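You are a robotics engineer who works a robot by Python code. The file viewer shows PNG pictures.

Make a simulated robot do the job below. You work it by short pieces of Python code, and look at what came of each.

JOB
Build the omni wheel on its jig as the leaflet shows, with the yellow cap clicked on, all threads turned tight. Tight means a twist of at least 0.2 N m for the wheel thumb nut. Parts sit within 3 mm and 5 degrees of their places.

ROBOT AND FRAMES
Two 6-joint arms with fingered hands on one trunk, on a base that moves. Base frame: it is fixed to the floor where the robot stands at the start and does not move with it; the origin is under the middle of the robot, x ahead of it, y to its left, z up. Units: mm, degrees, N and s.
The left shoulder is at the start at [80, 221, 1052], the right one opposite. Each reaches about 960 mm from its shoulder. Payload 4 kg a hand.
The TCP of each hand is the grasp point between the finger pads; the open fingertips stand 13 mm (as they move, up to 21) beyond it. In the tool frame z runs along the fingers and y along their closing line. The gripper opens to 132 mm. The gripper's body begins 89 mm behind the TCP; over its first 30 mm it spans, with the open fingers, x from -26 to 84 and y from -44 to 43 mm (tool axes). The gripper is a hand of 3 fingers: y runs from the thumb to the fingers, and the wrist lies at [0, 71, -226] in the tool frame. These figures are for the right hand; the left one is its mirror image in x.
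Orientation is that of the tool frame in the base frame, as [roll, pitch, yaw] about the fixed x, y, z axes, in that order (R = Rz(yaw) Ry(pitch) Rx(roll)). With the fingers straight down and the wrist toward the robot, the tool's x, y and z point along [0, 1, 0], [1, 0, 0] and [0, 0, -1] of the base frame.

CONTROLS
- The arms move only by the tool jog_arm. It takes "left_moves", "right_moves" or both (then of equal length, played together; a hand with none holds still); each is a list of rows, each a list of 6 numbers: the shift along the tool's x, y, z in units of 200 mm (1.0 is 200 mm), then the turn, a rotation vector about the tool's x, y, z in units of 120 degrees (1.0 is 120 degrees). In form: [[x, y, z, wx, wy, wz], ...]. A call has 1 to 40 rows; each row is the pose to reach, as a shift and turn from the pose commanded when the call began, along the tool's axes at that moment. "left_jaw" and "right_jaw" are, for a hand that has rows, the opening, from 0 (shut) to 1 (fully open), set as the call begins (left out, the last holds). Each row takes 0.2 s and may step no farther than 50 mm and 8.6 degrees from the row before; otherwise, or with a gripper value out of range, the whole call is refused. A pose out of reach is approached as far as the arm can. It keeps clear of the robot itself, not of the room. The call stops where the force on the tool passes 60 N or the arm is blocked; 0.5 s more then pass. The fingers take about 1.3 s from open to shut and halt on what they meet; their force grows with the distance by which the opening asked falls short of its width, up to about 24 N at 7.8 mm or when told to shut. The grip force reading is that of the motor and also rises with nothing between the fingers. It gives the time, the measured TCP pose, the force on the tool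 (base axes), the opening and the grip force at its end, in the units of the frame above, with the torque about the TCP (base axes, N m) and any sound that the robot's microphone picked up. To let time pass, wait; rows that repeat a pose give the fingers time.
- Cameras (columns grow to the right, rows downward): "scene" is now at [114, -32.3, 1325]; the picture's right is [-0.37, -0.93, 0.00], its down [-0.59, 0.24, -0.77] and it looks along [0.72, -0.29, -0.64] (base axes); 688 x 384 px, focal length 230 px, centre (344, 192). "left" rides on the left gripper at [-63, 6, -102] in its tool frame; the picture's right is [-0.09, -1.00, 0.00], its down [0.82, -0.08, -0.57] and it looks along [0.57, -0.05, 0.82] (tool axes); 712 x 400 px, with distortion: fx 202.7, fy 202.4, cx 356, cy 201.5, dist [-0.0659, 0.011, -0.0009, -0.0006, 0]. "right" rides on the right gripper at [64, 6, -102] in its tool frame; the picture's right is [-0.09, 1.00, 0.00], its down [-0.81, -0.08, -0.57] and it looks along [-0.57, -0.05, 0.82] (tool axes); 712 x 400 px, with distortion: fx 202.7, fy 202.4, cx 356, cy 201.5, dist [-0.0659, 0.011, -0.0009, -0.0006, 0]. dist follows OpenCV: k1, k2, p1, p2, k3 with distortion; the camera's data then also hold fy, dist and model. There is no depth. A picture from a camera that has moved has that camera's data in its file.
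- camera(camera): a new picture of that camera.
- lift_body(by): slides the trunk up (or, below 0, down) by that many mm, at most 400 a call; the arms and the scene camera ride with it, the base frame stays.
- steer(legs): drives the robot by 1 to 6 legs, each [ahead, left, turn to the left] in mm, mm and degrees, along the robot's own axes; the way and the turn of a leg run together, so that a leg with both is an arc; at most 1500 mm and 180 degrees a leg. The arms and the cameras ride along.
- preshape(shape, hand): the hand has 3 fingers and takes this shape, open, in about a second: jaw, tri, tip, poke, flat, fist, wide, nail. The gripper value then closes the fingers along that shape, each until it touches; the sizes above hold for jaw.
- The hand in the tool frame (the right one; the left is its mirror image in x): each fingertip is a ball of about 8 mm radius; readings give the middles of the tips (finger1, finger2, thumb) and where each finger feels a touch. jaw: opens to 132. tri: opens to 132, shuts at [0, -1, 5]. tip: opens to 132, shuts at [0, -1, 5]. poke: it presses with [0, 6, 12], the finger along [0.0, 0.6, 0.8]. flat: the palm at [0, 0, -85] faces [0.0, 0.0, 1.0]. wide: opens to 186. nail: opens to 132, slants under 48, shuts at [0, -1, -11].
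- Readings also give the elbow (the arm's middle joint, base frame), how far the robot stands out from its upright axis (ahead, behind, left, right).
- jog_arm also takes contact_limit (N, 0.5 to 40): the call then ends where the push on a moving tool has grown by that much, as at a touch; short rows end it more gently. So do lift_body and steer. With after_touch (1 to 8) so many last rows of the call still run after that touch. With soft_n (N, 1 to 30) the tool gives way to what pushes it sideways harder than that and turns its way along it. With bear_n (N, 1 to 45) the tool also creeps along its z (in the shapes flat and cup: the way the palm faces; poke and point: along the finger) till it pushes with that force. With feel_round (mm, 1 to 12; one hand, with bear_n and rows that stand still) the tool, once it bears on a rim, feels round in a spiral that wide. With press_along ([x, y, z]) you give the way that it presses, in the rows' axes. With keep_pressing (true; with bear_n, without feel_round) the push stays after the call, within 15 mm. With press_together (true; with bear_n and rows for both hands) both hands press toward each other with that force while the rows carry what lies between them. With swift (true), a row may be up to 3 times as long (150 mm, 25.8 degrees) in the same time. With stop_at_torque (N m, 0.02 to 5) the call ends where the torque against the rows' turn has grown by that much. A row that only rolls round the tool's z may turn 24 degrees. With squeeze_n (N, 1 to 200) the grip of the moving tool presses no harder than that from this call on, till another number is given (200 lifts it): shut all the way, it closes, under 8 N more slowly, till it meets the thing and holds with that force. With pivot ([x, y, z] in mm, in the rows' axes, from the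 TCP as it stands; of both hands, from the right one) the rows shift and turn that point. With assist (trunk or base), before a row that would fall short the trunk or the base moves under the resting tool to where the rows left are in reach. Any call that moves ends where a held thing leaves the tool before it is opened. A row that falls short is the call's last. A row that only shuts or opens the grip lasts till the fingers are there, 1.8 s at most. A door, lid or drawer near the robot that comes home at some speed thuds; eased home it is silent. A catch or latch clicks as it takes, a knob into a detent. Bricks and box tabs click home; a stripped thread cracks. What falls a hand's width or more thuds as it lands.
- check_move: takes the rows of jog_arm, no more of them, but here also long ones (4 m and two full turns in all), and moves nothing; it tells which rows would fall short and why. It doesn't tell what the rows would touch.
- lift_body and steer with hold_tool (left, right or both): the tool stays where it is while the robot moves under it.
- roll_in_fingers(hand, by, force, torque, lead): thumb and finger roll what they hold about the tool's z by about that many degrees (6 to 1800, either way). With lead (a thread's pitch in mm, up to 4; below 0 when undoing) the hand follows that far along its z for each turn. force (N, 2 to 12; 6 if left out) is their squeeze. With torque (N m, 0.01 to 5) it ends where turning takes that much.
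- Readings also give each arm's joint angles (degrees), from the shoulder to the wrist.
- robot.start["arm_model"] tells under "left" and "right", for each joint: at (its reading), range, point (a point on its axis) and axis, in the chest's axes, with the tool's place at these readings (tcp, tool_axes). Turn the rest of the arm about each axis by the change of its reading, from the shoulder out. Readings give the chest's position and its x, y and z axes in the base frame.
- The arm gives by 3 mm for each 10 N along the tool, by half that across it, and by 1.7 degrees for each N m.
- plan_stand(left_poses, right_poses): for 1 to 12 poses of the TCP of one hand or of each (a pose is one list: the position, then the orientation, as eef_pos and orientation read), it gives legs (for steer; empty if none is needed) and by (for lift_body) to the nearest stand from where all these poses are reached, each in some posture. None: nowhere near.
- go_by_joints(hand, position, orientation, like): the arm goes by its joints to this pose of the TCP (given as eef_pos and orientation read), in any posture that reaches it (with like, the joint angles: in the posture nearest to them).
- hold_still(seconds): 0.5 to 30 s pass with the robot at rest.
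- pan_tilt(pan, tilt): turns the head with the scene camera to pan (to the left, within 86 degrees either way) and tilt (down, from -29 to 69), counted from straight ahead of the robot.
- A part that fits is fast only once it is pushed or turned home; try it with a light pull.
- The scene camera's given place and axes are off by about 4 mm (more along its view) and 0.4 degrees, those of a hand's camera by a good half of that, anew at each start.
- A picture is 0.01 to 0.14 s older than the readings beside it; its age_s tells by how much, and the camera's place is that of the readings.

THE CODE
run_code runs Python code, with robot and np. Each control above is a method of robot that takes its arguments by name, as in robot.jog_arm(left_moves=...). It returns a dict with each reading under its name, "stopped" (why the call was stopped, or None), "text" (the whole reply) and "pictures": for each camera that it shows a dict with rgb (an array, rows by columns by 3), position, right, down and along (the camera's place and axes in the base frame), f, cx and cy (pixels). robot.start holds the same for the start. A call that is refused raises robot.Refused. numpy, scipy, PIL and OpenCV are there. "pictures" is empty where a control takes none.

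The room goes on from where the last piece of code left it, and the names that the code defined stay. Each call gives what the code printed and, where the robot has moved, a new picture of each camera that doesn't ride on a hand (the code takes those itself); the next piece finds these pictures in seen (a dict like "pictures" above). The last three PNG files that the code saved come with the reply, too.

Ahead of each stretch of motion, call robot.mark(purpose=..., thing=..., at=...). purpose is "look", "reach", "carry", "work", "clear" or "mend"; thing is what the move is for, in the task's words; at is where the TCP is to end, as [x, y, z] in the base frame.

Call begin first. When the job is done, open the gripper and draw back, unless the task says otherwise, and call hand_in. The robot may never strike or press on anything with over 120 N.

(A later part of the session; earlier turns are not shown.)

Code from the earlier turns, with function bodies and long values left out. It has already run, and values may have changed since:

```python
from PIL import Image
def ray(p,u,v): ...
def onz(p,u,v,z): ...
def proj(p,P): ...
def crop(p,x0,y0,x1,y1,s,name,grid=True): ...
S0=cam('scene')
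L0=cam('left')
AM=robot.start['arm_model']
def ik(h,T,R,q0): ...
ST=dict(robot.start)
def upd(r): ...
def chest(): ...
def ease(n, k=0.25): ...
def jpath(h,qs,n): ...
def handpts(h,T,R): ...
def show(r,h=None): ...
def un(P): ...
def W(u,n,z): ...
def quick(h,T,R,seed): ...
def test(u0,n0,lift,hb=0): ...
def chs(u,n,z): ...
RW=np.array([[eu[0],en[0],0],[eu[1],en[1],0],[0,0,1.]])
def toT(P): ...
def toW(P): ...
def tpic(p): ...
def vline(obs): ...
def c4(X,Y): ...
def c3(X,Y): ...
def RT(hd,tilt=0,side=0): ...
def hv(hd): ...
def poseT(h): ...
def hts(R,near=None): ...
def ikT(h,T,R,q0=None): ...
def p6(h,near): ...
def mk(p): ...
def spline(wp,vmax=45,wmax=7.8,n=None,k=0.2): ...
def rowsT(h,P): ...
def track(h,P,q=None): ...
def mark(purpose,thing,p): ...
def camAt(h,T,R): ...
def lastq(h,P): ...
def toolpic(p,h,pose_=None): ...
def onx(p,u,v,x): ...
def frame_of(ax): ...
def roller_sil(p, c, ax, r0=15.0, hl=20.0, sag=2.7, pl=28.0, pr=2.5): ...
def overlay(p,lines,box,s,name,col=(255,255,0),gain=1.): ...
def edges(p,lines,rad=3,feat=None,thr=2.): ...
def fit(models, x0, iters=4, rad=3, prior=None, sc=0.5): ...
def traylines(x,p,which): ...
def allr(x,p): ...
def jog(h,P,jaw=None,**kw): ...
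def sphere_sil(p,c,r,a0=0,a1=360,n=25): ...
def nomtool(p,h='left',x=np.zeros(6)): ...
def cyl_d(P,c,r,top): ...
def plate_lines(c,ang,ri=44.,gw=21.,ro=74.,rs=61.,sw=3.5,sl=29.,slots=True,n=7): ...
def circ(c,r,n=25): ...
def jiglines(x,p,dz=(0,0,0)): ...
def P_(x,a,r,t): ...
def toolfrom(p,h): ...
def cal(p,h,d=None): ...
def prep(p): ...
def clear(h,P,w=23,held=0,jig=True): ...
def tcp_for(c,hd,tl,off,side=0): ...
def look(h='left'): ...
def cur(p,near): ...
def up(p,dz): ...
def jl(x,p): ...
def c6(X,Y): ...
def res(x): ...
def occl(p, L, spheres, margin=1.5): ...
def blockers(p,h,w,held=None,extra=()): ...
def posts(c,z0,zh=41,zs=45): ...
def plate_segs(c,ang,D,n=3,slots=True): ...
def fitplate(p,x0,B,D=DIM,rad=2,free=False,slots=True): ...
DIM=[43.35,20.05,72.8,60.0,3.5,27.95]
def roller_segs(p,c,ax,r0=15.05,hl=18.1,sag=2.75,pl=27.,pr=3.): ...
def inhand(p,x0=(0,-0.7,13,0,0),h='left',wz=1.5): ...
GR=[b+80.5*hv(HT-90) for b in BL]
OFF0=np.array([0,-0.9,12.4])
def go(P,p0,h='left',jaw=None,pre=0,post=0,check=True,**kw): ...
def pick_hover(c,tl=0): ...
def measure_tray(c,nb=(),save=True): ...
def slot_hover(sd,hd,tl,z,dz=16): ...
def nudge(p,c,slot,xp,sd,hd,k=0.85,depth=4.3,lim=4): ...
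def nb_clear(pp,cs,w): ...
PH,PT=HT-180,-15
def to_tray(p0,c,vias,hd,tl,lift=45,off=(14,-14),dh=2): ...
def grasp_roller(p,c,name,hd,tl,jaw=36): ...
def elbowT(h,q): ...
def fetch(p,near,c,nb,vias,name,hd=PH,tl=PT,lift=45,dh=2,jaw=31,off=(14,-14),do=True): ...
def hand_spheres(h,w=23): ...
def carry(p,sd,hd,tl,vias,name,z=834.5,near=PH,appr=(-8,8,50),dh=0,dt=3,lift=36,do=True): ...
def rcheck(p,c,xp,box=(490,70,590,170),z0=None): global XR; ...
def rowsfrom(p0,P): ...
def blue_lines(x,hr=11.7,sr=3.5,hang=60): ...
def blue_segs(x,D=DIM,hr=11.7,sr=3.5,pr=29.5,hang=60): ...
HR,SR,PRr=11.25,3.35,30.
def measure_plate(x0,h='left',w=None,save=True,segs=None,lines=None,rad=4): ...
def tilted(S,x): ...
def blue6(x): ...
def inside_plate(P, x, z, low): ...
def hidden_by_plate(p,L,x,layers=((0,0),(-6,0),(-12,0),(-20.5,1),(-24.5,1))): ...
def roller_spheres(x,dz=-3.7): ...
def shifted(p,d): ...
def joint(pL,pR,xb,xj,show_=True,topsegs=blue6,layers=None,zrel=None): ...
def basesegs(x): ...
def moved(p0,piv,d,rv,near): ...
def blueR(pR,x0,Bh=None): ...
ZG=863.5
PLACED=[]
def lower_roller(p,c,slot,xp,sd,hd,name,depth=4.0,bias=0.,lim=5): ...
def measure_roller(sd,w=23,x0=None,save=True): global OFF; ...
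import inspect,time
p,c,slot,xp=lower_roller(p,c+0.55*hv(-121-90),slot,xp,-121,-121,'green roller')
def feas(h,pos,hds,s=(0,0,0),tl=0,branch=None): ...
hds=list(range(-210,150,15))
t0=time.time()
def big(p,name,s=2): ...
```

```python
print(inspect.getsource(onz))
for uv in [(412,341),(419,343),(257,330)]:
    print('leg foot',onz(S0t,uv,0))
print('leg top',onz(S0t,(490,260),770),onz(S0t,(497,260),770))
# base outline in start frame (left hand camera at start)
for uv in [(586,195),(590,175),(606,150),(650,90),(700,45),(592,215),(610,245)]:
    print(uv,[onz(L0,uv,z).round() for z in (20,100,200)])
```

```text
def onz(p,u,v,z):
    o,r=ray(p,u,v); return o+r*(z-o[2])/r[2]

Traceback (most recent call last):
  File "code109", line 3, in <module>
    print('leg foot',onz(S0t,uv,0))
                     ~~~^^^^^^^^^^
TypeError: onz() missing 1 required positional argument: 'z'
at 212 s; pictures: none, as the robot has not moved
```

```python
for uv in [(412,341),(419,343),(257,330)]:
    print('leg foot',onz(S0t,*uv,0))
print('leg top',onz(S0t,490,260,770),onz(S0t,497,260,770))
for uv in [(586,195),(590,175),(606,150),(650,90),(700,45),(592,215),(610,245)]:
    print(uv,[onz(L0,*uv,z).round() for z in (20,100,200)])
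```

```text
leg foot [834.8  39.5   0. ]
leg foot [868.7  32.9  -0. ]
leg foot [31.6 35.2  0. ]
leg top [900.2   0.  770. ] [919.7   1.4 770. ]
(586, 195) [array([232., 166.,  20.]), array([274., 149., 100.]), array([326., 128., 200.])]
(590, 175) [array([248., 121.,  20.]), array([288., 110., 100.]), array([337.,  97., 200.])]
(606, 150) [array([249.,  65.,  20.]), array([289.,  61., 100.]), array([338.,  57., 200.])]
(650, 90) [array([247., -48.,  20.]), array([287., -36., 100.]), array([337., -22., 200.])]
(700, 45) [array([ 233., -110.,   20.]), array([275., -90., 100.]), array([327., -65., 200.])]
(592, 215) [array([197., 208.,  20.]), array([244., 185., 100.]), array([302., 157., 200.])]
(610, 245) [array([128., 267.,  20.]), array([184., 236., 100.]), array([253., 199., 200.])]
at 212 s; pictures: none, as the robot has not moved
```

```python
RP_=look('right')
def red_segs(x,D=DIM,hr=HR,sr=SR,pr=PRr,rim=True):
    c=np.array(x[:3]);S=list(plate_segs(c,x[3],D,slots=False))
    for cc,r,n in[(c,hr,24)]+[(c+pr*hv(x[3]+120*k),sr,10) for k in range(3)]:
        for a in np.arange(n)*360/n:S.append([cc+r*hv(a+j) for j in(-4,0,4)])
    if rim:
        for k in range(6):
            for a in np.linspace(-11,11,6):S.append([c+D[2]*hv(x[3]+30+60*k+a+j) for j in(-.5,0,.5)])
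    return np.array(S)
def red_lines(x,D=DIM,hr=HR,sr=SR,pr=PRr):
    c=np.array(x[:3]);return plate_lines(c,x[3],*D,slots=False)+[circ(c,hr)]+[circ(c+pr*hv(x[3]+120*k),sr,13) for k in range(3)]
cc=onz(RP_,343,53,820);hh_=onz(RP_,367,56.5,820);a0=np.degrees(np.arctan2(-(hh_-cc)[0],(hh_-cc)[1]));print(cc,hh_,a0)
xr,qq=fit([(lambda x:RP_,lambda x,q:red_segs(x))],np.r_[cc,a0],iters=7,rad=4,sc=.4);print(np.round(xr,2).tolist(),qq)
XRED=xr.copy()
overlay(RP_,red_lines(xr),(270,0,450,130),6.5,'a.png')
crop(RP_,240,195,300,290,10,'b.png');crop(RP_,405,50,455,95,16,'c.png')
```

```text
[690.6 113.2 820. ] [660.6 116.2 820. ] 84.30571697972377
[690.78, 113.28, 818.29, 84.98] (242, 0.13)
at 212 s; pictures: a.png, b.png, c.png
```

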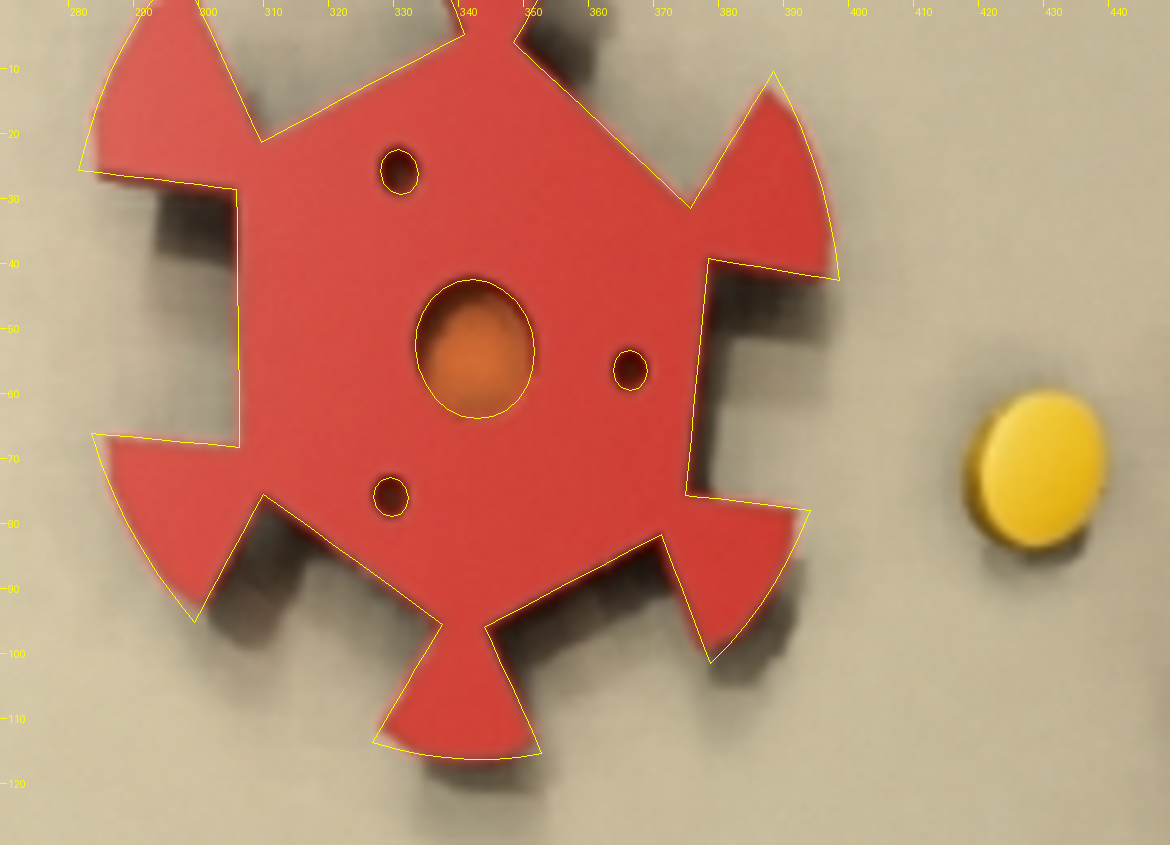

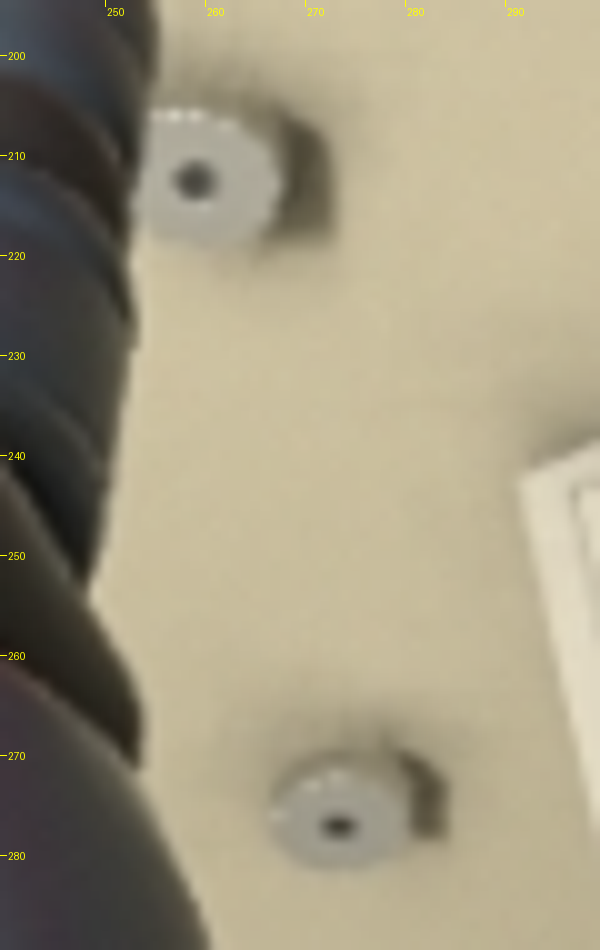

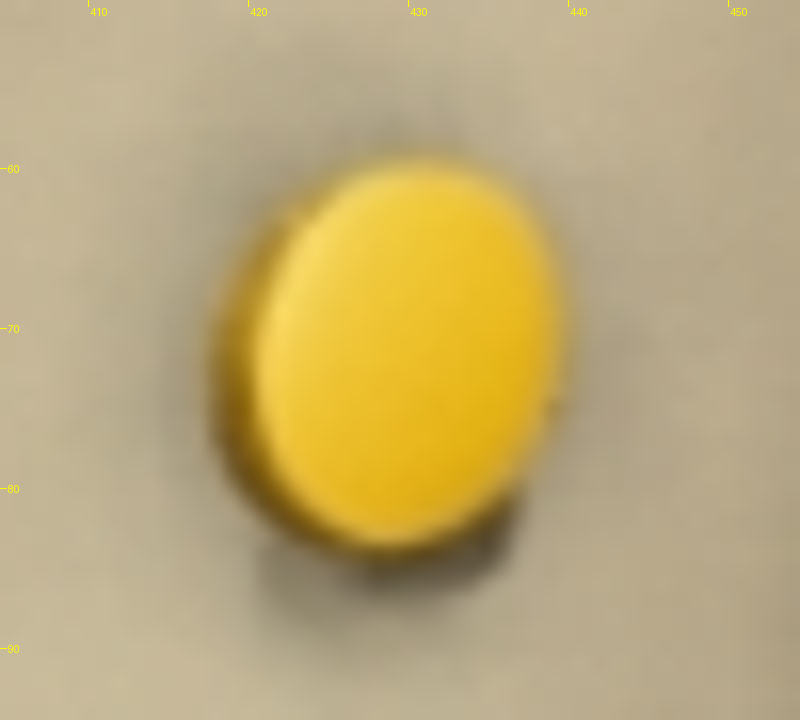

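```python
g6=GR[5]+[-1,2.5,0.5]
for tl in (-17,-20,-22,-25):
    g=tcp_for(g6,PH,tl,OFF0);print(tl,ikT('left',*mk(g),[-3,25,0,42,-5,-92,-11]))
s=(110,0,0)
print(' slot-61',feas('left',(493,171,872),list(range(-70,-45,3)),s,-22,'n'),feas('left',(493,171,910),list(range(-70,-45,3)),s,-22,'n'))
hds=list(range(-130,60,10))
for nm,pos in [('red',(691,113,820)),('red+80',(691,113,900)),('jig',(437,139,870)),('nut2',(837,468,812)),('nut3',(838,333,812)),('cap',(565,129,812))]:
    print(' R',nm,feas('right',pos,hds,s,0,'f'))
hds=list(range(-30,150,10))
for nm,pos in [('nut1',(63,178,812)),('jig',(437,109,880))]:
    print(' L',nm,feas('left',pos,hds,s,0,'n'))
o=fetch(p,-121,g6,[],[[400,170,921,-146,-23,0],[285,325,902,-180,-21,0]],'green roller',tl=-22,lift=32,jaw=36,dh=4,do=False)
```

```text
-17 (array([ -4.2,  41.8,   0. ,  12.1,  -4.4, -75.6,  -9.2]), np.float64(5.6052376094497705))
-20 (array([ -4. ,  37.5,   0. ,  20. ,  -3.9, -77.3,  -9.9]), np.float64(3.68087701327284e-13))
-22 (array([ -3.8,  32.9,   0. ,  28.6,  -3.6, -79.3, -10.4]), np.float64(8.683544119119018e-13))
-25 (array([ -3.5,  28.6,   0. ,  36. ,  -3.1, -79.4, -10.9]), np.float64(4.1109043133857246e-13))
 slot-61 [[-70, -52]] [[-70, -52]]
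 R red [[-110, 10]]
 R red+80 [[-100, 10]]
 R jig [[-70, 40]]
 R nut2 [[-80, -30]]
 R nut3 [[-130, -30]]
 R cap [[-90, 30]]
 L nut1 [[-30, 40], [60, 140]]
 L jig [[-30, 80]]
16 {'leaf': (5.9, 9), 'wheel': (30.4, 0), 'hub': (20.4, 1), 'stud': (18.8, 2)} ik 0.0 elbow u 157 q [ -67.4  -14.8    0.    42.4   -3.5 -107.7  -10.9] [ -3.8  27.9   0.  106.2  17.  -76.6 124.5]
[[ 494.1  105.7  883.8 -120.9  -23.8    0.   -67.4   -5.     0.    91.    13.4  -76.6  124.5]
 [ 489.3  108.5  908.1 -122.2  -23.8    0.   -66.7   -6.1    0.    96.2   13.5  -81.   123.5]
 [ 461.2  125.8  916.  -129.6  -23.6    0.   -62.    -9.4    0.   100.7   15.3  -85.1  112. ]
 [ 433.5  144.2  919.4 -136.9  -23.3    0.   -56.4  -12.2    0.   103.8   16.5  -88.9   99.7]
 [ 406.2  164.6  920.9 -144.3  -23.1    0.   -49.9  -14.1    0.   105.7   17.   -92.8   86.4]
 [ 380.1  189.   920.2 -151.6  -22.7    0.   -42.3  -14.8    0.   106.2   16.5  -97.    72. ]
 [ 354.5  216.   917.4 -159.   -22.2    0.   -34.3  -14.2    0.   105.2   14.9 -101.1   57. ]
 [ 329.4  246.4  913.3 -166.3  -21.7    0.   -26.5  -12.2    0.   102.8   12.2 -104.6   41.9]
 [ 306.5  279.7  908.3 -173.2  -21.3    0.   -19.7   -8.7    0.    98.9    8.7 -106.9   28. ]
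 [ 288.4  315.7  903.2 -178.9  -21.     0.   -14.6   -4.2    0.    93.5    5.4 -107.7   16.7]
 [ 277.6  354.7  899.1 -182.6  -21.1    0.   -11.5    1.3    0.    86.9    3.1 -107.     9.4]
 [ 271.3  394.8  896.1 -185.   -21.4    0.    -9.5    7.3    0.    79.2    1.6 -105.2    4.8]
 [ 265.6  434.9  892.3 -187.2  -21.7    0.    -7.9   13.7    0.    70.1    0.3 -102.2    0.8]
 [ 256.6  473.8  884.9 -190.3  -22.     0.    -6.1   20.8    0.    58.5   -1.2  -97.4   -4.1]
 [ 245.1  491.   869.2 -193.8  -22.     0.    -4.5   25.5    0.    48.4   -2.8  -91.8   -8.8]
 [ 239.1  495.7  858.  -195.5  -22.     0.    -3.8   27.9    0.    42.4   -3.5  -88.1  -10.9]]
at 212 s; pictures: none, as the robot has not moved
```

```python
PLACED.append(-121)
vi=[[385,165,921,-148,-23,0],[268,315,903,-183,-22,0]]
o=fetch(p,-121,g6,[],vi,'green roller',tl=-23,lift=32,jaw=36,dh=3,off=(6,-16),do=False)
```

```text
17 {'leaf': (22.3, 10), 'wheel': (30.2, 0), 'hub': (21.3, 1), 'stud': (17.5, 1)} ik 0.0 elbow u 147 q [ -67.4  -17.3    0.    44.1   -3.4 -107.2  -11.1] [ -3.7  26.8   0.  108.1  17.  -76.5 124.5]
[[ 494.1  105.7  883.3 -120.9  -23.8    0.   -67.4   -4.9    0.    90.9   13.4  -76.5  124.5]
 [ 490.   107.6  907.4 -121.9  -23.8    0.   -66.9   -6.     0.    96.    13.5  -80.8  123.9]
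 [ 460.4  121.5  915.4 -129.   -23.6    0.   -62.6   -9.8    0.   101.    15.2  -84.7  113.1]
 [ 431.4  136.3  918.8 -136.1  -23.4    0.   -57.5  -13.     0.   104.4   16.4  -88.1  101.4]
 [ 403.1  152.6  920.6 -143.2  -23.1    0.   -51.4  -15.6    0.   106.9   17.   -91.8   88.8]
 [ 376.4  171.8  920.9 -150.3  -22.9    0.   -44.4  -17.1    0.   108.1   16.6  -95.7   75.2]
 [ 351.2  194.1  919.2 -157.5  -22.7    0.   -36.8  -17.3    0.   108.    15.1  -99.5   60.8]
 [ 326.8  218.9  916.3 -164.6  -22.5    0.   -29.1  -16.3    0.   106.8   12.6 -102.9   46.1]
 [ 303.   247.6  912.3 -171.7  -22.3    0.   -21.7  -14.     0.   104.2    9.2 -105.6   31.4]
 [ 281.9  280.3  907.6 -178.2  -22.1    0.   -15.4  -10.3    0.   100.2    5.5 -107.1   18.1]
 [ 267.6  316.5  902.8 -183.1  -22.     0.   -11.2   -5.4    0.    94.7    2.7 -107.2    8.6]
 [ 260.7  354.9  899.3 -185.8  -22.1    0.    -8.9    0.2    0.    88.1    1.1 -106.2    3.3]
 [ 256.3  393.9  896.4 -187.6  -22.4    0.    -7.4    6.     0.    80.7    0.  -104.4   -0.1]
 [ 252.4  432.7  892.4 -189.2  -22.8    0.    -6.2   12.3    0.    72.    -0.8 -101.6   -3. ]
 [ 247.   470.9  884.9 -191.6  -23.     0.    -5.    19.3    0.    60.8   -1.9  -97.1   -6.5]
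 [ 241.6  489.8  869.4 -194.2  -23.     0.    -4.1   24.2    0.    50.4   -2.9  -91.5   -9.7]
 [ 239.1  495.5  857.9 -195.5  -23.     0.    -3.7   26.8    0.    44.1   -3.4  -87.7  -11.1]]
at 212 s; pictures: none, as the robot has not moved
```

```python
out=fetch(p,-121,g6,[],vi,'green roller',tl=-23,lift=32,jaw=36,dh=3,off=(6,-16))
```

```text
17 {'leaf': (22.3, 10), 'wheel': (30.2, 0), 'hub': (21.3, 1), 'stud': (17.5, 1)} ik 0.0 elbow u 147 q [ -67.4  -17.3    0.    44.1   -3.4 -107.2  -11.1] [ -3.7  26.8   0.  108.1  17.  -76.5 124.5]
t 217.3 stopped None
left [1041.5, -168.0, 862.1] [156.8, 0.0, 48.6] F [-0.3, -0.2, 0.2] M [0.0, 0.02, 0.01] w 36.0 g 0.0 q [-3.8, 24.9, 0.0, 48.4, -3.4, -89.6, -11.4]
   >> ["left joints allow a turn about the tool's z of: [150.0, -180.0]"]
tray shift [-0.6, -0.86, -0.4, -1.01] (45, 0.2) in tool [  1.3 -11.8  39.8]
at 217 s; pictures: scene, a.png, b.png
```

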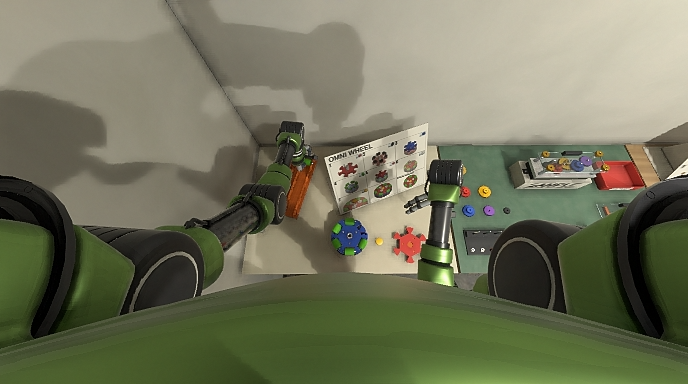

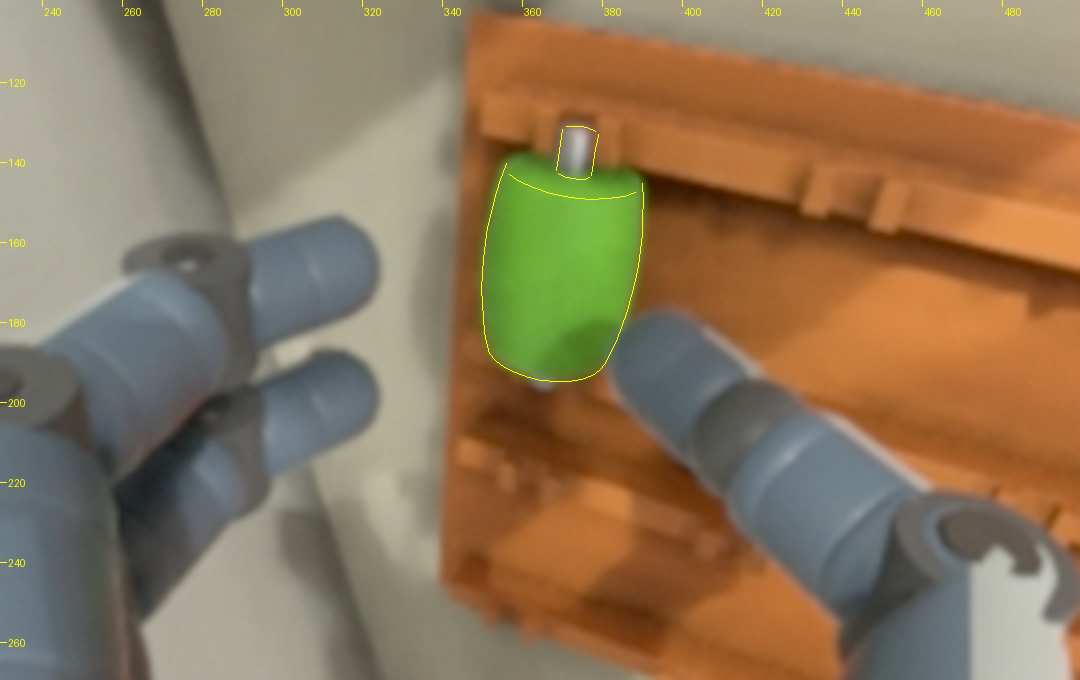

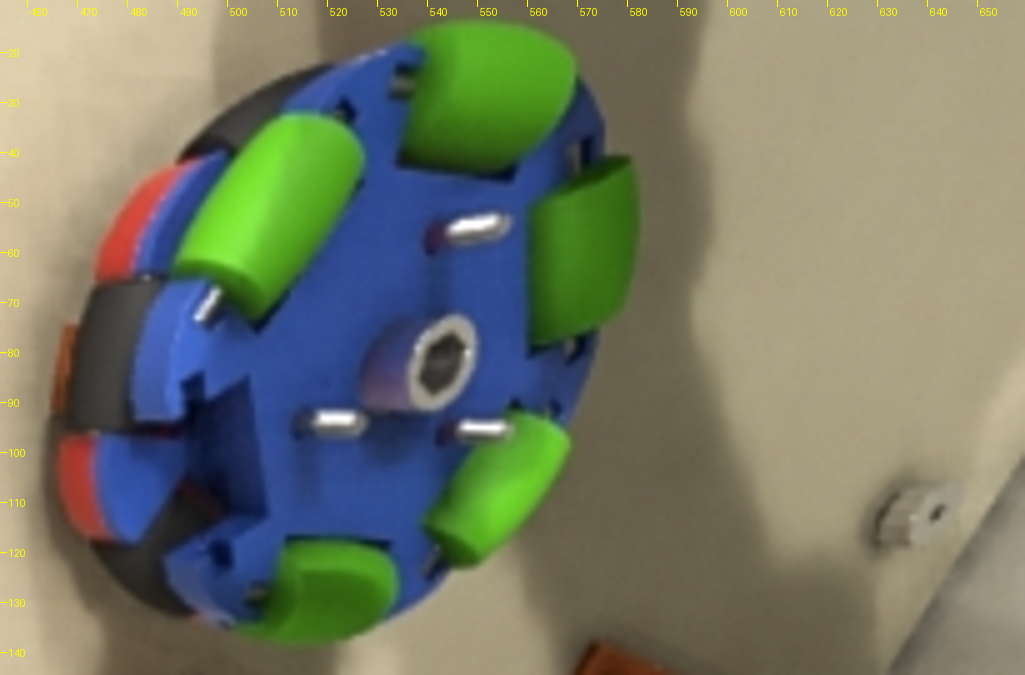

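```python
p,x=grasp_roller(out[0],out[1],'green roller',PH,-23,jaw=None);OFF=x[:3].copy()
p0=cur(p,PH);hov=slot_hover(-61,-61,-22,ZG,19);print(hov)
endA=hov+np.r_[-110,0,26,0,0,0]
PA=spline([p0,up(p0,36),[250,420,895,-178,-23,0],[275,300,908,-138,-22,0],[335,205,918,-92,-22,0],endA],vmax=42,wmax=8.0)
Q,w=track('left',PA);print(clear('left',PA[2:],held=1),w,min(elbowT('left',q)[0] for q in Q));print(np.c_[PA,Q])
print(clear('left',np.array([endA+np.r_[d,0,0,0,0,0] for d in np.linspace(0,110,12)]),held=1))
print(robot.check_move(left_moves=rowsfrom(p0,PA))['text'])
```

```text
t 219.0 stopped None
left [1044.5, -171.1, 830.5] [157.2, -0.3, 49.0] F [0.2, -0.5, 0.2] M [-0.04, -0.01, -0.02] w 36.0 g 0.0 q [-3.9, 30.5, 0.0, 33.3, -3.7, -80.6, -10.2]
   >> ["left joints allow a turn about the tool's z of: [150.0, -190.0]"]
t 220.4 stopped None
left [1043.7, -170.6, 830.7] [157.2, -0.3, 49.0] F [-0.6, -0.3, 0.0] M [-0.02, 0.01, 0.0] w 22.9 g 10.5 q [-3.8, 30.5, 0.0, 33.3, -3.7, -80.6, -10.2]
   >> ['left_mean force: [-0.36, 0.16, 0.07]', 'left_touch: [[-10.1, 14.1, 5.5], [10.0, 13.2, 5.7], [-0.3, -13.7, 4.7]]', 'right_mean force: [-0.1, 0.12, -0.06]', "left joints allow a turn about the tool's z of: [150.0, -190.0]"]
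inhand [-0.1, -0.21, 12.13, -0.31, -0.01] (71, 0.16)
[493.3 170.9 893.8 -61.  -22.    0. ]
{'leaf': (3.6, 4), 'wheel': (33.5, 17), 'hub': (39.3, 17), 'stud': (21.9, 17)} 1.030981145157909e-09 165.67439245338443
[[ 237.8  496.2  843.7 -195.5  -22.6   -0.4   -3.8   28.9    0.    38.3   -3.7  -84.2  -10.5]
 [ 238.1  494.3  870.9 -195.1  -22.6   -0.3   -3.9   25.     0.    49.7   -3.6  -91.8  -10.5]
 [ 243.5  459.4  887.  -187.4  -22.8   -0.1   -5.    16.7    0.    65.    -0.8  -99.    -2.2]
 [ 249.   425.8  894.  -179.5  -23.    -0.    -6.5   10.6    0.    74.7    2.1 -102.2    7.2]
 [ 254.   397.6  898.3 -171.6  -22.9    0.    -8.     6.1    0.    81.1    4.9 -103.6   16.9]
 [ 258.4  371.6  901.4 -163.7  -22.7    0.    -9.5    2.4    0.    86.1    7.7 -104.1   26.8]
 [ 262.9  347.7  903.7 -155.8  -22.4    0.   -11.1   -0.8    0.    90.1   10.4 -103.6   36.6]
 [ 267.7  325.6  905.6 -147.9  -22.2    0.   -12.8   -3.6    0.    93.4   12.8 -102.4   46.4]
 [ 273.3  305.   907.5 -140.   -22.     0.   -14.7   -6.1    0.    96.3   14.9 -100.5   56.2]
 [ 280.5  285.7  909.6 -132.1  -22.     0.   -17.1   -8.3    0.    98.8   16.4  -98.    66.3]
 [ 289.5  267.   911.7 -124.2  -22.     0.   -19.8  -10.2    0.   100.9   17.5  -95.1   76.6]
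 [ 299.8  249.3  913.7 -116.3  -22.     0.   -22.9  -11.7    0.   102.7   18.   -92.    87.1]
 [ 311.   233.   915.5 -108.4  -22.     0.   -26.1  -12.9    0.   104.    17.9  -88.7   97.7]
 [ 322.6  218.4  916.9 -100.5  -22.     0.   -29.3  -13.7    0.   104.9   17.1  -85.5  108.4]
 [ 334.1  205.9  917.9  -92.6  -22.     0.   -32.3  -14.1    0.   105.4   15.7  -82.5  119. ]
 [ 345.7  195.2  918.6  -84.7  -22.     0.   -35.1  -14.1    0.   105.5   13.8  -79.9  129.4]
 [ 357.8  185.6  919.2  -76.8  -22.     0.   -37.8  -13.9    0.   105.5   11.5  -77.7  140. ]
 [ 370.4  177.4  919.7  -68.9  -22.     0.   -40.3  -13.5    0.   105.2    8.8  -76.   150.6]
 [ 379.   172.9  919.8  -63.6  -22.     0.   -41.9  -13.     0.   104.8    6.8  -75.1  157.5]
 [ 383.3  170.9  919.8  -61.   -22.     0.   -42.6  -12.8    0.   104.6    5.8  -74.8  161. ]]
{'wheel': (31.6, 2), 'hub': (18.8, 5), 'stud': (14.2, 8)}
every row is in reach
left fingertips at the last pose, as now bent (base frame): [[699.0, -138.0, 922.0], [675.0, -140.0, 922.0], [689.0, -176.0, 909.0]]
at 220 s; pictures: scene, a.png
```

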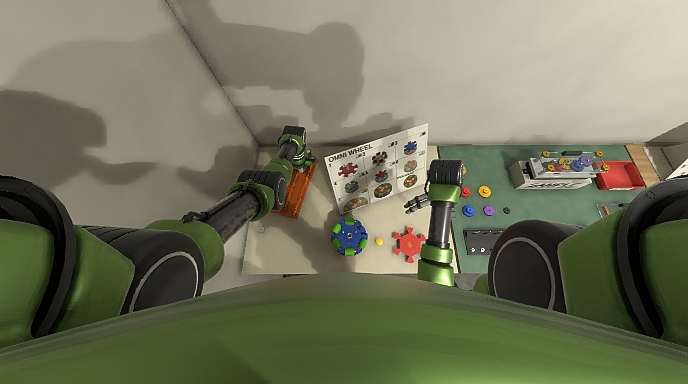

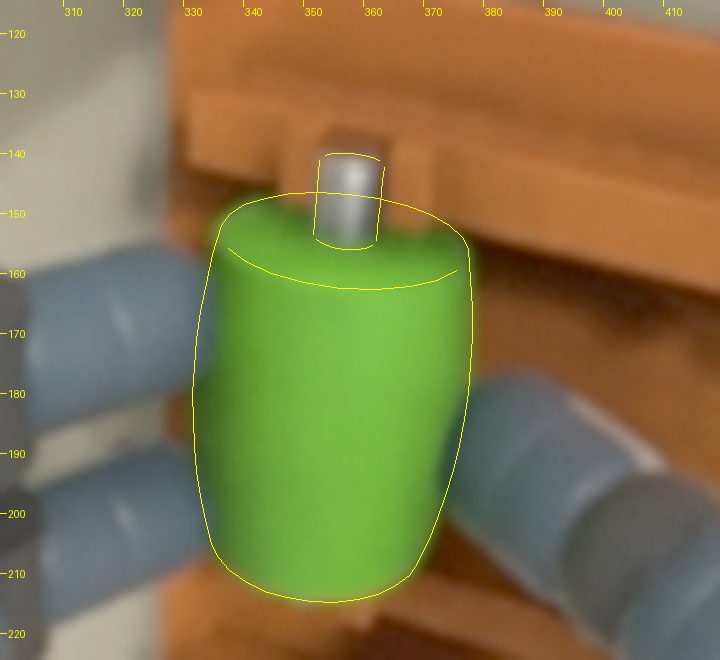

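```python
endA=hov+np.r_[-110,0,28,0,0,0]
PA=spline([p0,up(p0,36),[236,405,893,-183,-23,0],[252,275,908,-143,-22,0],[320,192,919,-94,-22,0],endA],vmax=42,wmax=8.0)
Q,w=track('left',PA);cl=clear('left',PA[2:],held=1);print(len(PA),cl,w,min(elbowT('left',q)[0] for q in Q),Q.min(0),Q.max(0))
if cl['leaf'][0]>17 and w<1:
    mark('carry','green roller',hov)
    go(PA,p0)
    r=upd(robot.steer(legs=[[0,-110,0]]));show(r)
    print(ST['robot x, y, heading'],toT(ST['chest position']))
    time.sleep(.5)
    out=measure_roller(-61)
```

```text
21 {'leaf': (34.8, 3), 'wheel': (35.4, 18), 'hub': (40.5, 18), 'stud': (23.5, 18)} 1.3860975448116836e-09 158.8257164971344 [ -42.6  -17.3    0.    38.1   -3.7 -105.4  -10.8] [ -3.8  28.9   0.  108.   18.  -75.1 161. ]
t 225.1 stopped None
left [688.0, -160.1, 922.6] [158.1, 0.1, -176.8] F [0.5, 0.7, 0.1] M [0.01, -0.01, -0.01] w 23.3 g 9.6 q [-42.6, -13.0, 0.0, 105.2, 5.7, -75.0, 161.0]
   >> ['left_touch: [[-10.0, 12.7, 5.7], [9.4, 13.1, 5.9], [-0.2, -14.1, 4.8]]', "left joints allow a turn about the tool's z of: [80.0, -10.0]"]
t 227.2 stopped None
left [641.3, -257.3, 923.1] [158.2, 0.0, -176.8] F [0.3, 0.5, -1.7] M [-0.01, -0.01, 0.02] w 23.3 g 10.1 q [-42.6, -13.0, 0.0, 105.3, 5.8, -75.0, 161.0]
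right [536.9, -571.0, 1002.0] [167.7, -6.7, 160.6] F [-0.7, -0.7, 0.4] M [-0.02, -0.02, -0.02] w 132.0 g 0.2 q [9.8, -14.8, 0.0, 119.7, 151.0, 101.4, 65.4]
   >> ['left_touch: [[-9.6, 13.0, 5.9], [9.7, 12.9, 6.6], [0.2, -13.9, 4.9]]']
[363.6, -163.7, -25.7] [ 526.9 -117.7 1556.4]
inhand [-0.  -0.1 12.4  0.   0.4] (102, 0.12) plate [438.1, 138.9, 863.45, -1.01] (110, 0.27) | off radial -1.73 tang -2.77 dz 46.33 yaw -0.26 pitch -0.49
at 227 s; pictures: scene, a.png
```

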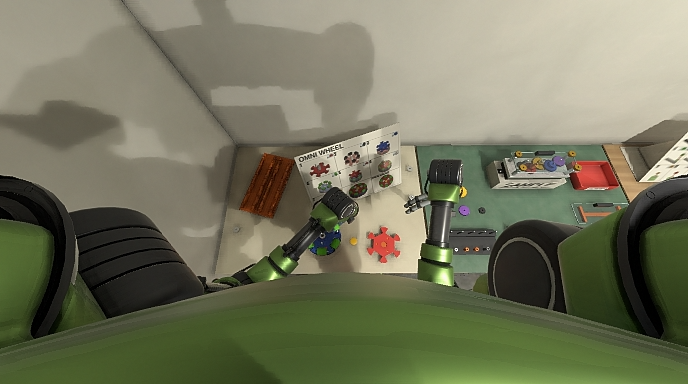

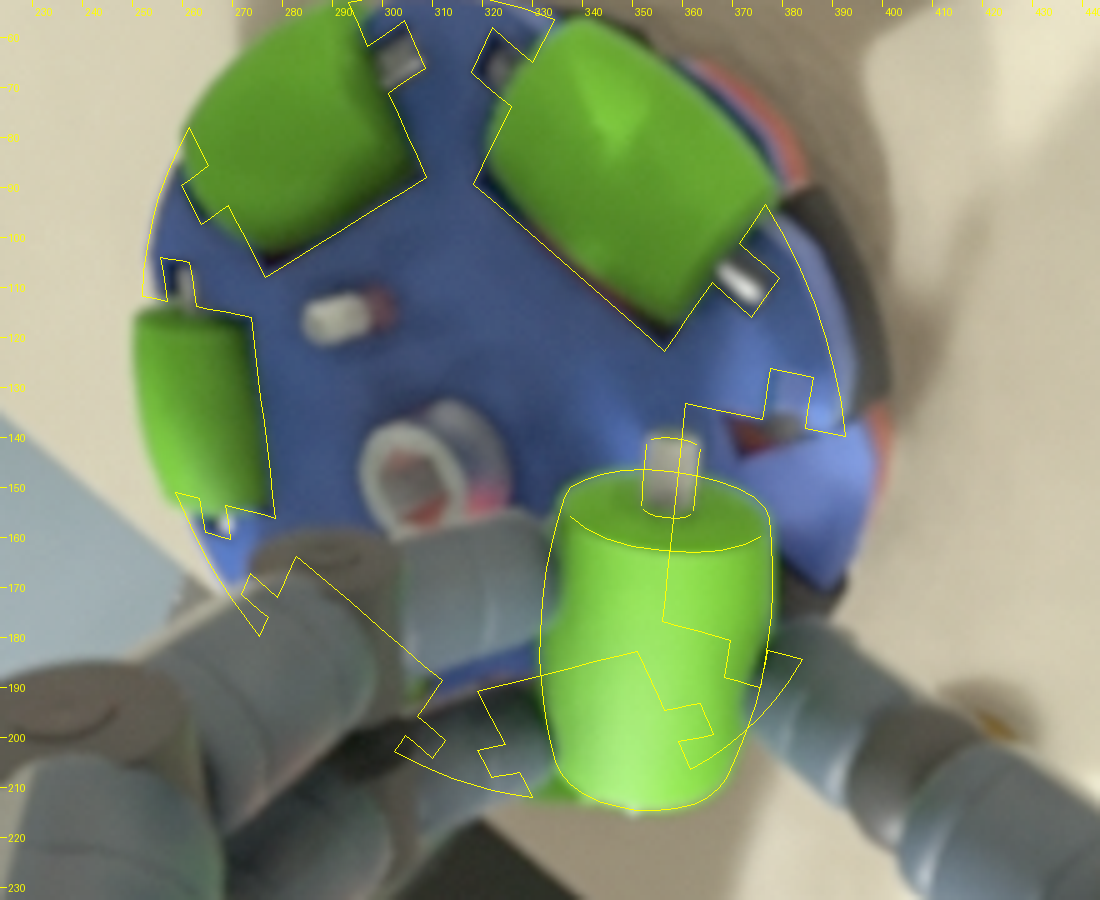

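```python
p,c,slot,xp=out
p0=cur(p,-61);d=slot-c-0.55*hv(-61-90)+[0,0,15];dy=(xp[3]-p0[3]+30)%60-30
P=np.array([moved(p0,c,d*np.r_[a,a,b],[0,0,dy*a],-61) for a,b in((.6,.3),(1,.75),(1,1))])
mark('carry','green roller',P[-1]);go(P,p0);time.sleep(.5)
out=measure_roller(-61,x0=xp)
```

```text
t 228.3 stopped None
left [638.9, -258.6, 892.6] [158.1, 0.0, -176.8] F [0.1, -0.3, 0.3] M [0.02, 0.02, -0.01] w 23.3 g 10.4 q [-43.1, -12.3, 0.0, 99.5, 5.8, -70.0, 160.9]
   >> ['left_touch: [[-10.6, 12.5, 6.2], [9.5, 12.4, 6.2], [-0.4, -14.1, 4.6]]', "left joints allow a turn about the tool's z of: [80.0, 0.0]"]
inhand [ 0.   0.1 12.4  0.1  0.4] (103, 0.12) plate [437.79, 137.33, 863.03, -1.05] (102, 0.23) | off radial 0.25 tang -0.21 dz 15.99 yaw -0.31 pitch -0.26
at 228 s; pictures: scene, a.png
```

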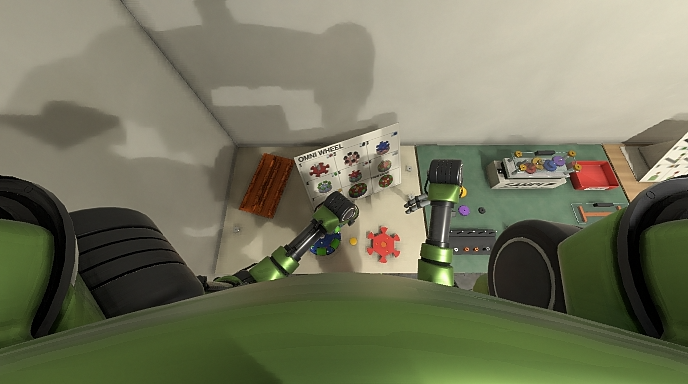

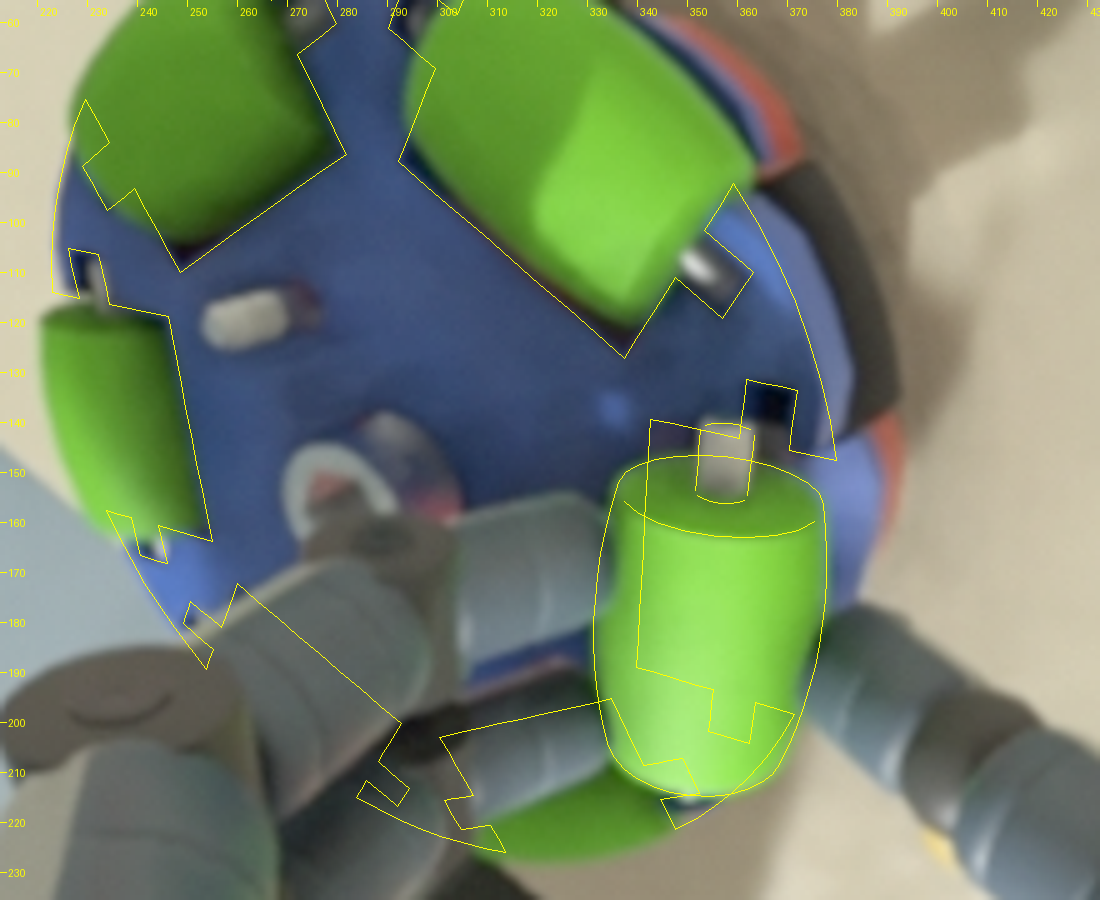

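```python
p,c,slot,xp=out
p,c,slot,xp=lower_roller(p,c+0.5*hv(-61-90),slot,xp,-61,-61,'green roller')
```

```text
t 230.1 stopped None
left [640.0, -259.2, 870.8] [158.1, 0.0, -176.8] F [0.2, -0.2, 0.7] M [0.01, -0.01, 0.02] w 23.3 g 9.3 q [-43.0, -11.8, 0.0, 95.7, 5.9, -66.6, 160.5]
   >> ['left_touch: [[-9.5, 13.4, 5.6], [10.0, 13.6, 6.0], [0.2, -13.8, 5.5]]', "left joints allow a turn about the tool's z of: [90.0, 0.0]"]
inhand [ 0.4 -0.1 12.7  0.  -0.1] (96, 0.05) plate [438.05, 138.13, 864.69, -1.05] (111, 0.25) | off radial -0.71 tang 0.24 dz -4.69 yaw -0.01 pitch -0.01
at 230 s; pictures: scene, a.png
```

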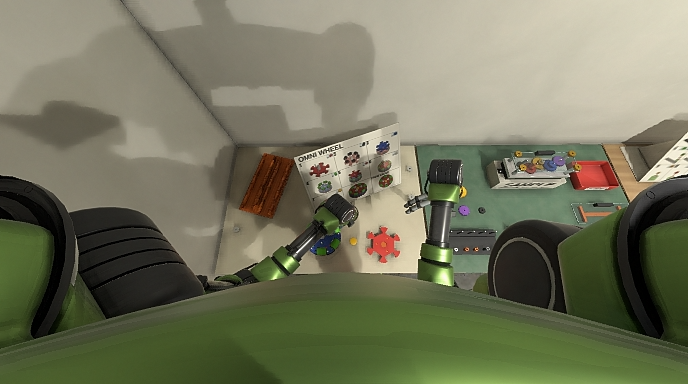

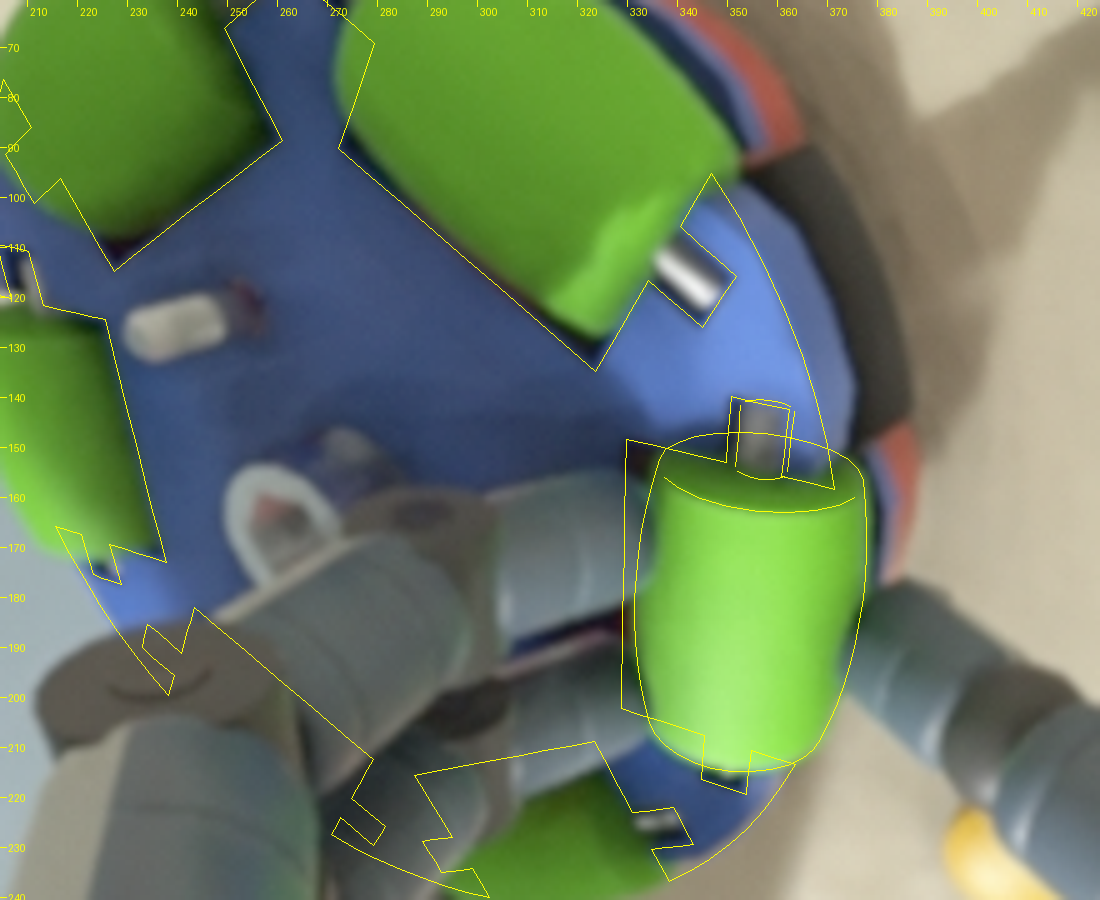

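```python
PLACED.append(-61)
RP2=look('right');big(RP2,'a.png')
for nm,P_ in (('n3',[838,333,808]),('n2',[837,468,808]),('n1',[63,178,808])):print(nm,proj(RP2,np.array(P_,float)),proj(p,np.array(P_,float)))
m=proj(RP2,np.array([838,333,806.]))[0].astype(int);crop(RP2,m[0]-25,m[1]-20,m[0]+25,m[1]+20,18,'b.png')
m=proj(RP2,np.array([837,468,806.]))[0].astype(int);crop(RP2,m[0]-25,m[1]-20,m[0]+25,m[1]+20,18,'c.png')
```

```text
n3 [[324.1 210.3]] [[3990.  1055.4]]
n2 [[330.4 268.6]] [[9.e+12 2.e+11]]
n1 [[672.7 110.5]] [[-245.2 -438.6]]
at 230 s; pictures: a.png, b.png, c.png
```

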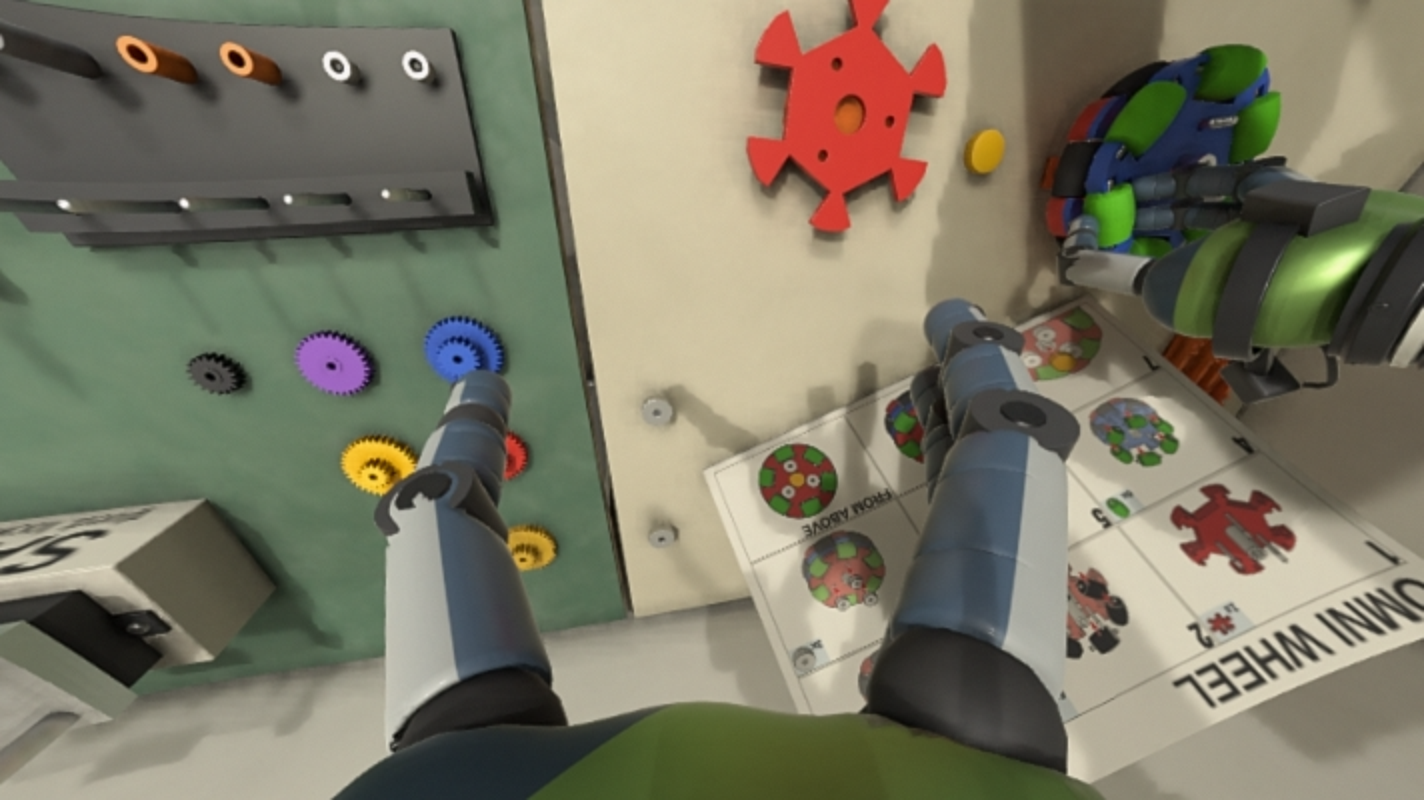

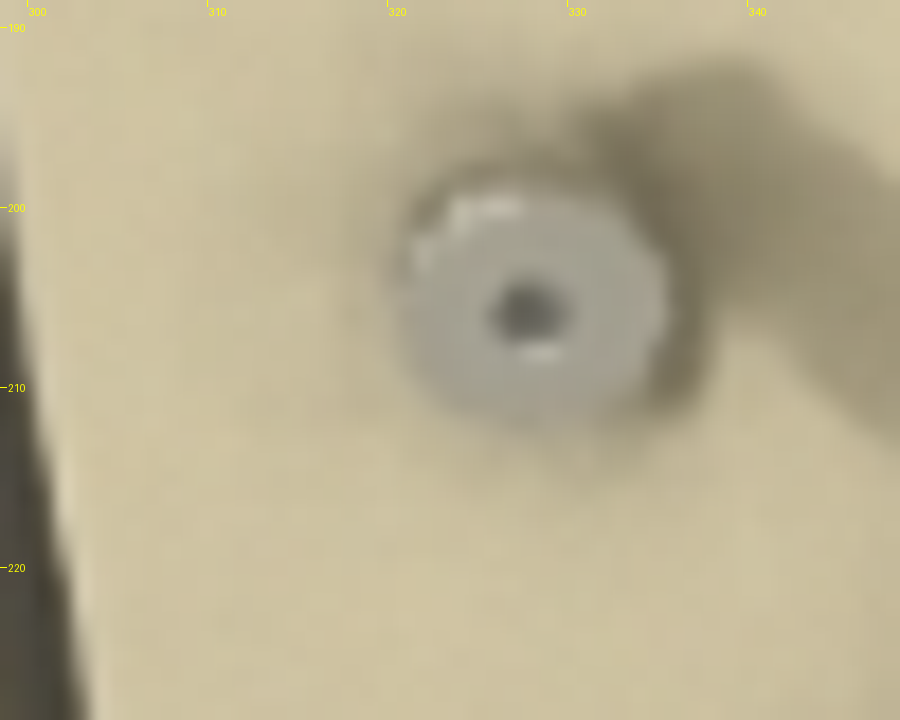

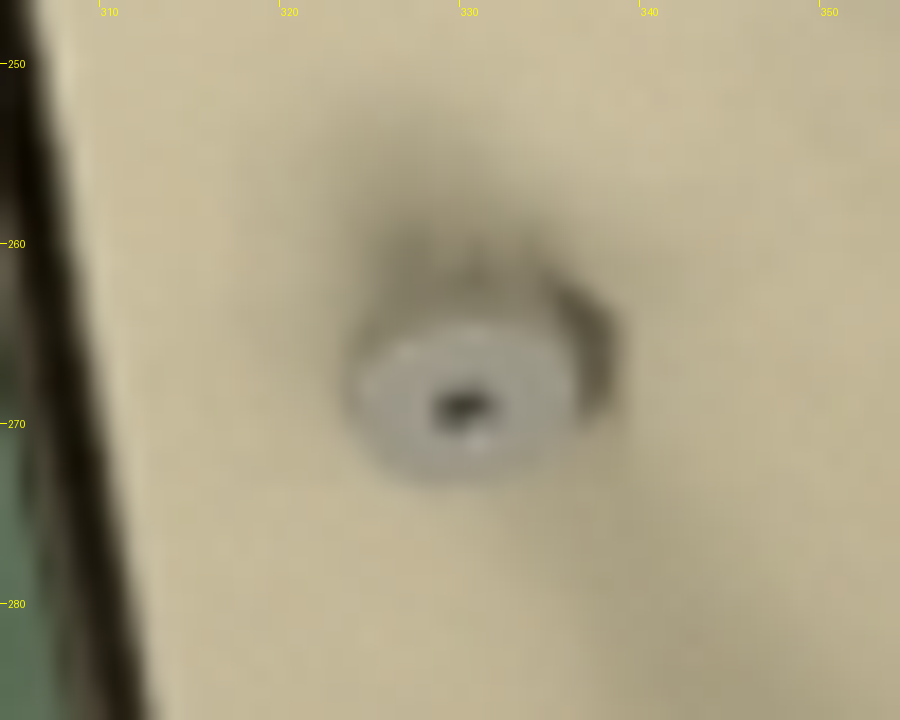

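```python
def tri2(obs):
    A=np.zeros((3,3));b=np.zeros(3)
    for p_,uv in obs:
        o,r=ray(p_,*uv);r=r/np.linalg.norm(r);M=np.eye(3)-np.outer(r,r);A+=M;b+=M@o
    X=np.linalg.solve(A,b);return X,[np.round(proj(p_,X)[0]-uv,2) for p_,uv in obs]
print('n3',tri2([(RP_,(259,212.6)),(RP2,(327.8,205.8))]))
print('n2',tri2([(RP_,(273.3,277.2)),(RP2,(330.2,269.0))]))
xr2,qq=fit([(lambda x:RP2,lambda x,q:red_segs(x))],XRED,iters=7,rad=4,sc=.4);print(np.round(xr2,2).tolist(),qq,XRED)
crop(RP2,370,210,460,350,7,'a.png');crop(RP2,505,145,565,200,14,'b.png');crop(RP2,470,55,515,95,18,'c.png')
```

```text
n3 (array([831.4, 322.8, 812.4]), [array([0. , 0.1]), array([-0. , -0.1])])
n2 (array([837.5, 464. , 813.1]), [array([-0., -0.]), array([0., 0.])])
[690.81, 113.41, 819.05, 85.02] (251, 0.14) [690.8 113.3 818.3  85. ]
at 230 s; pictures: a.png, b.png, c.png
```

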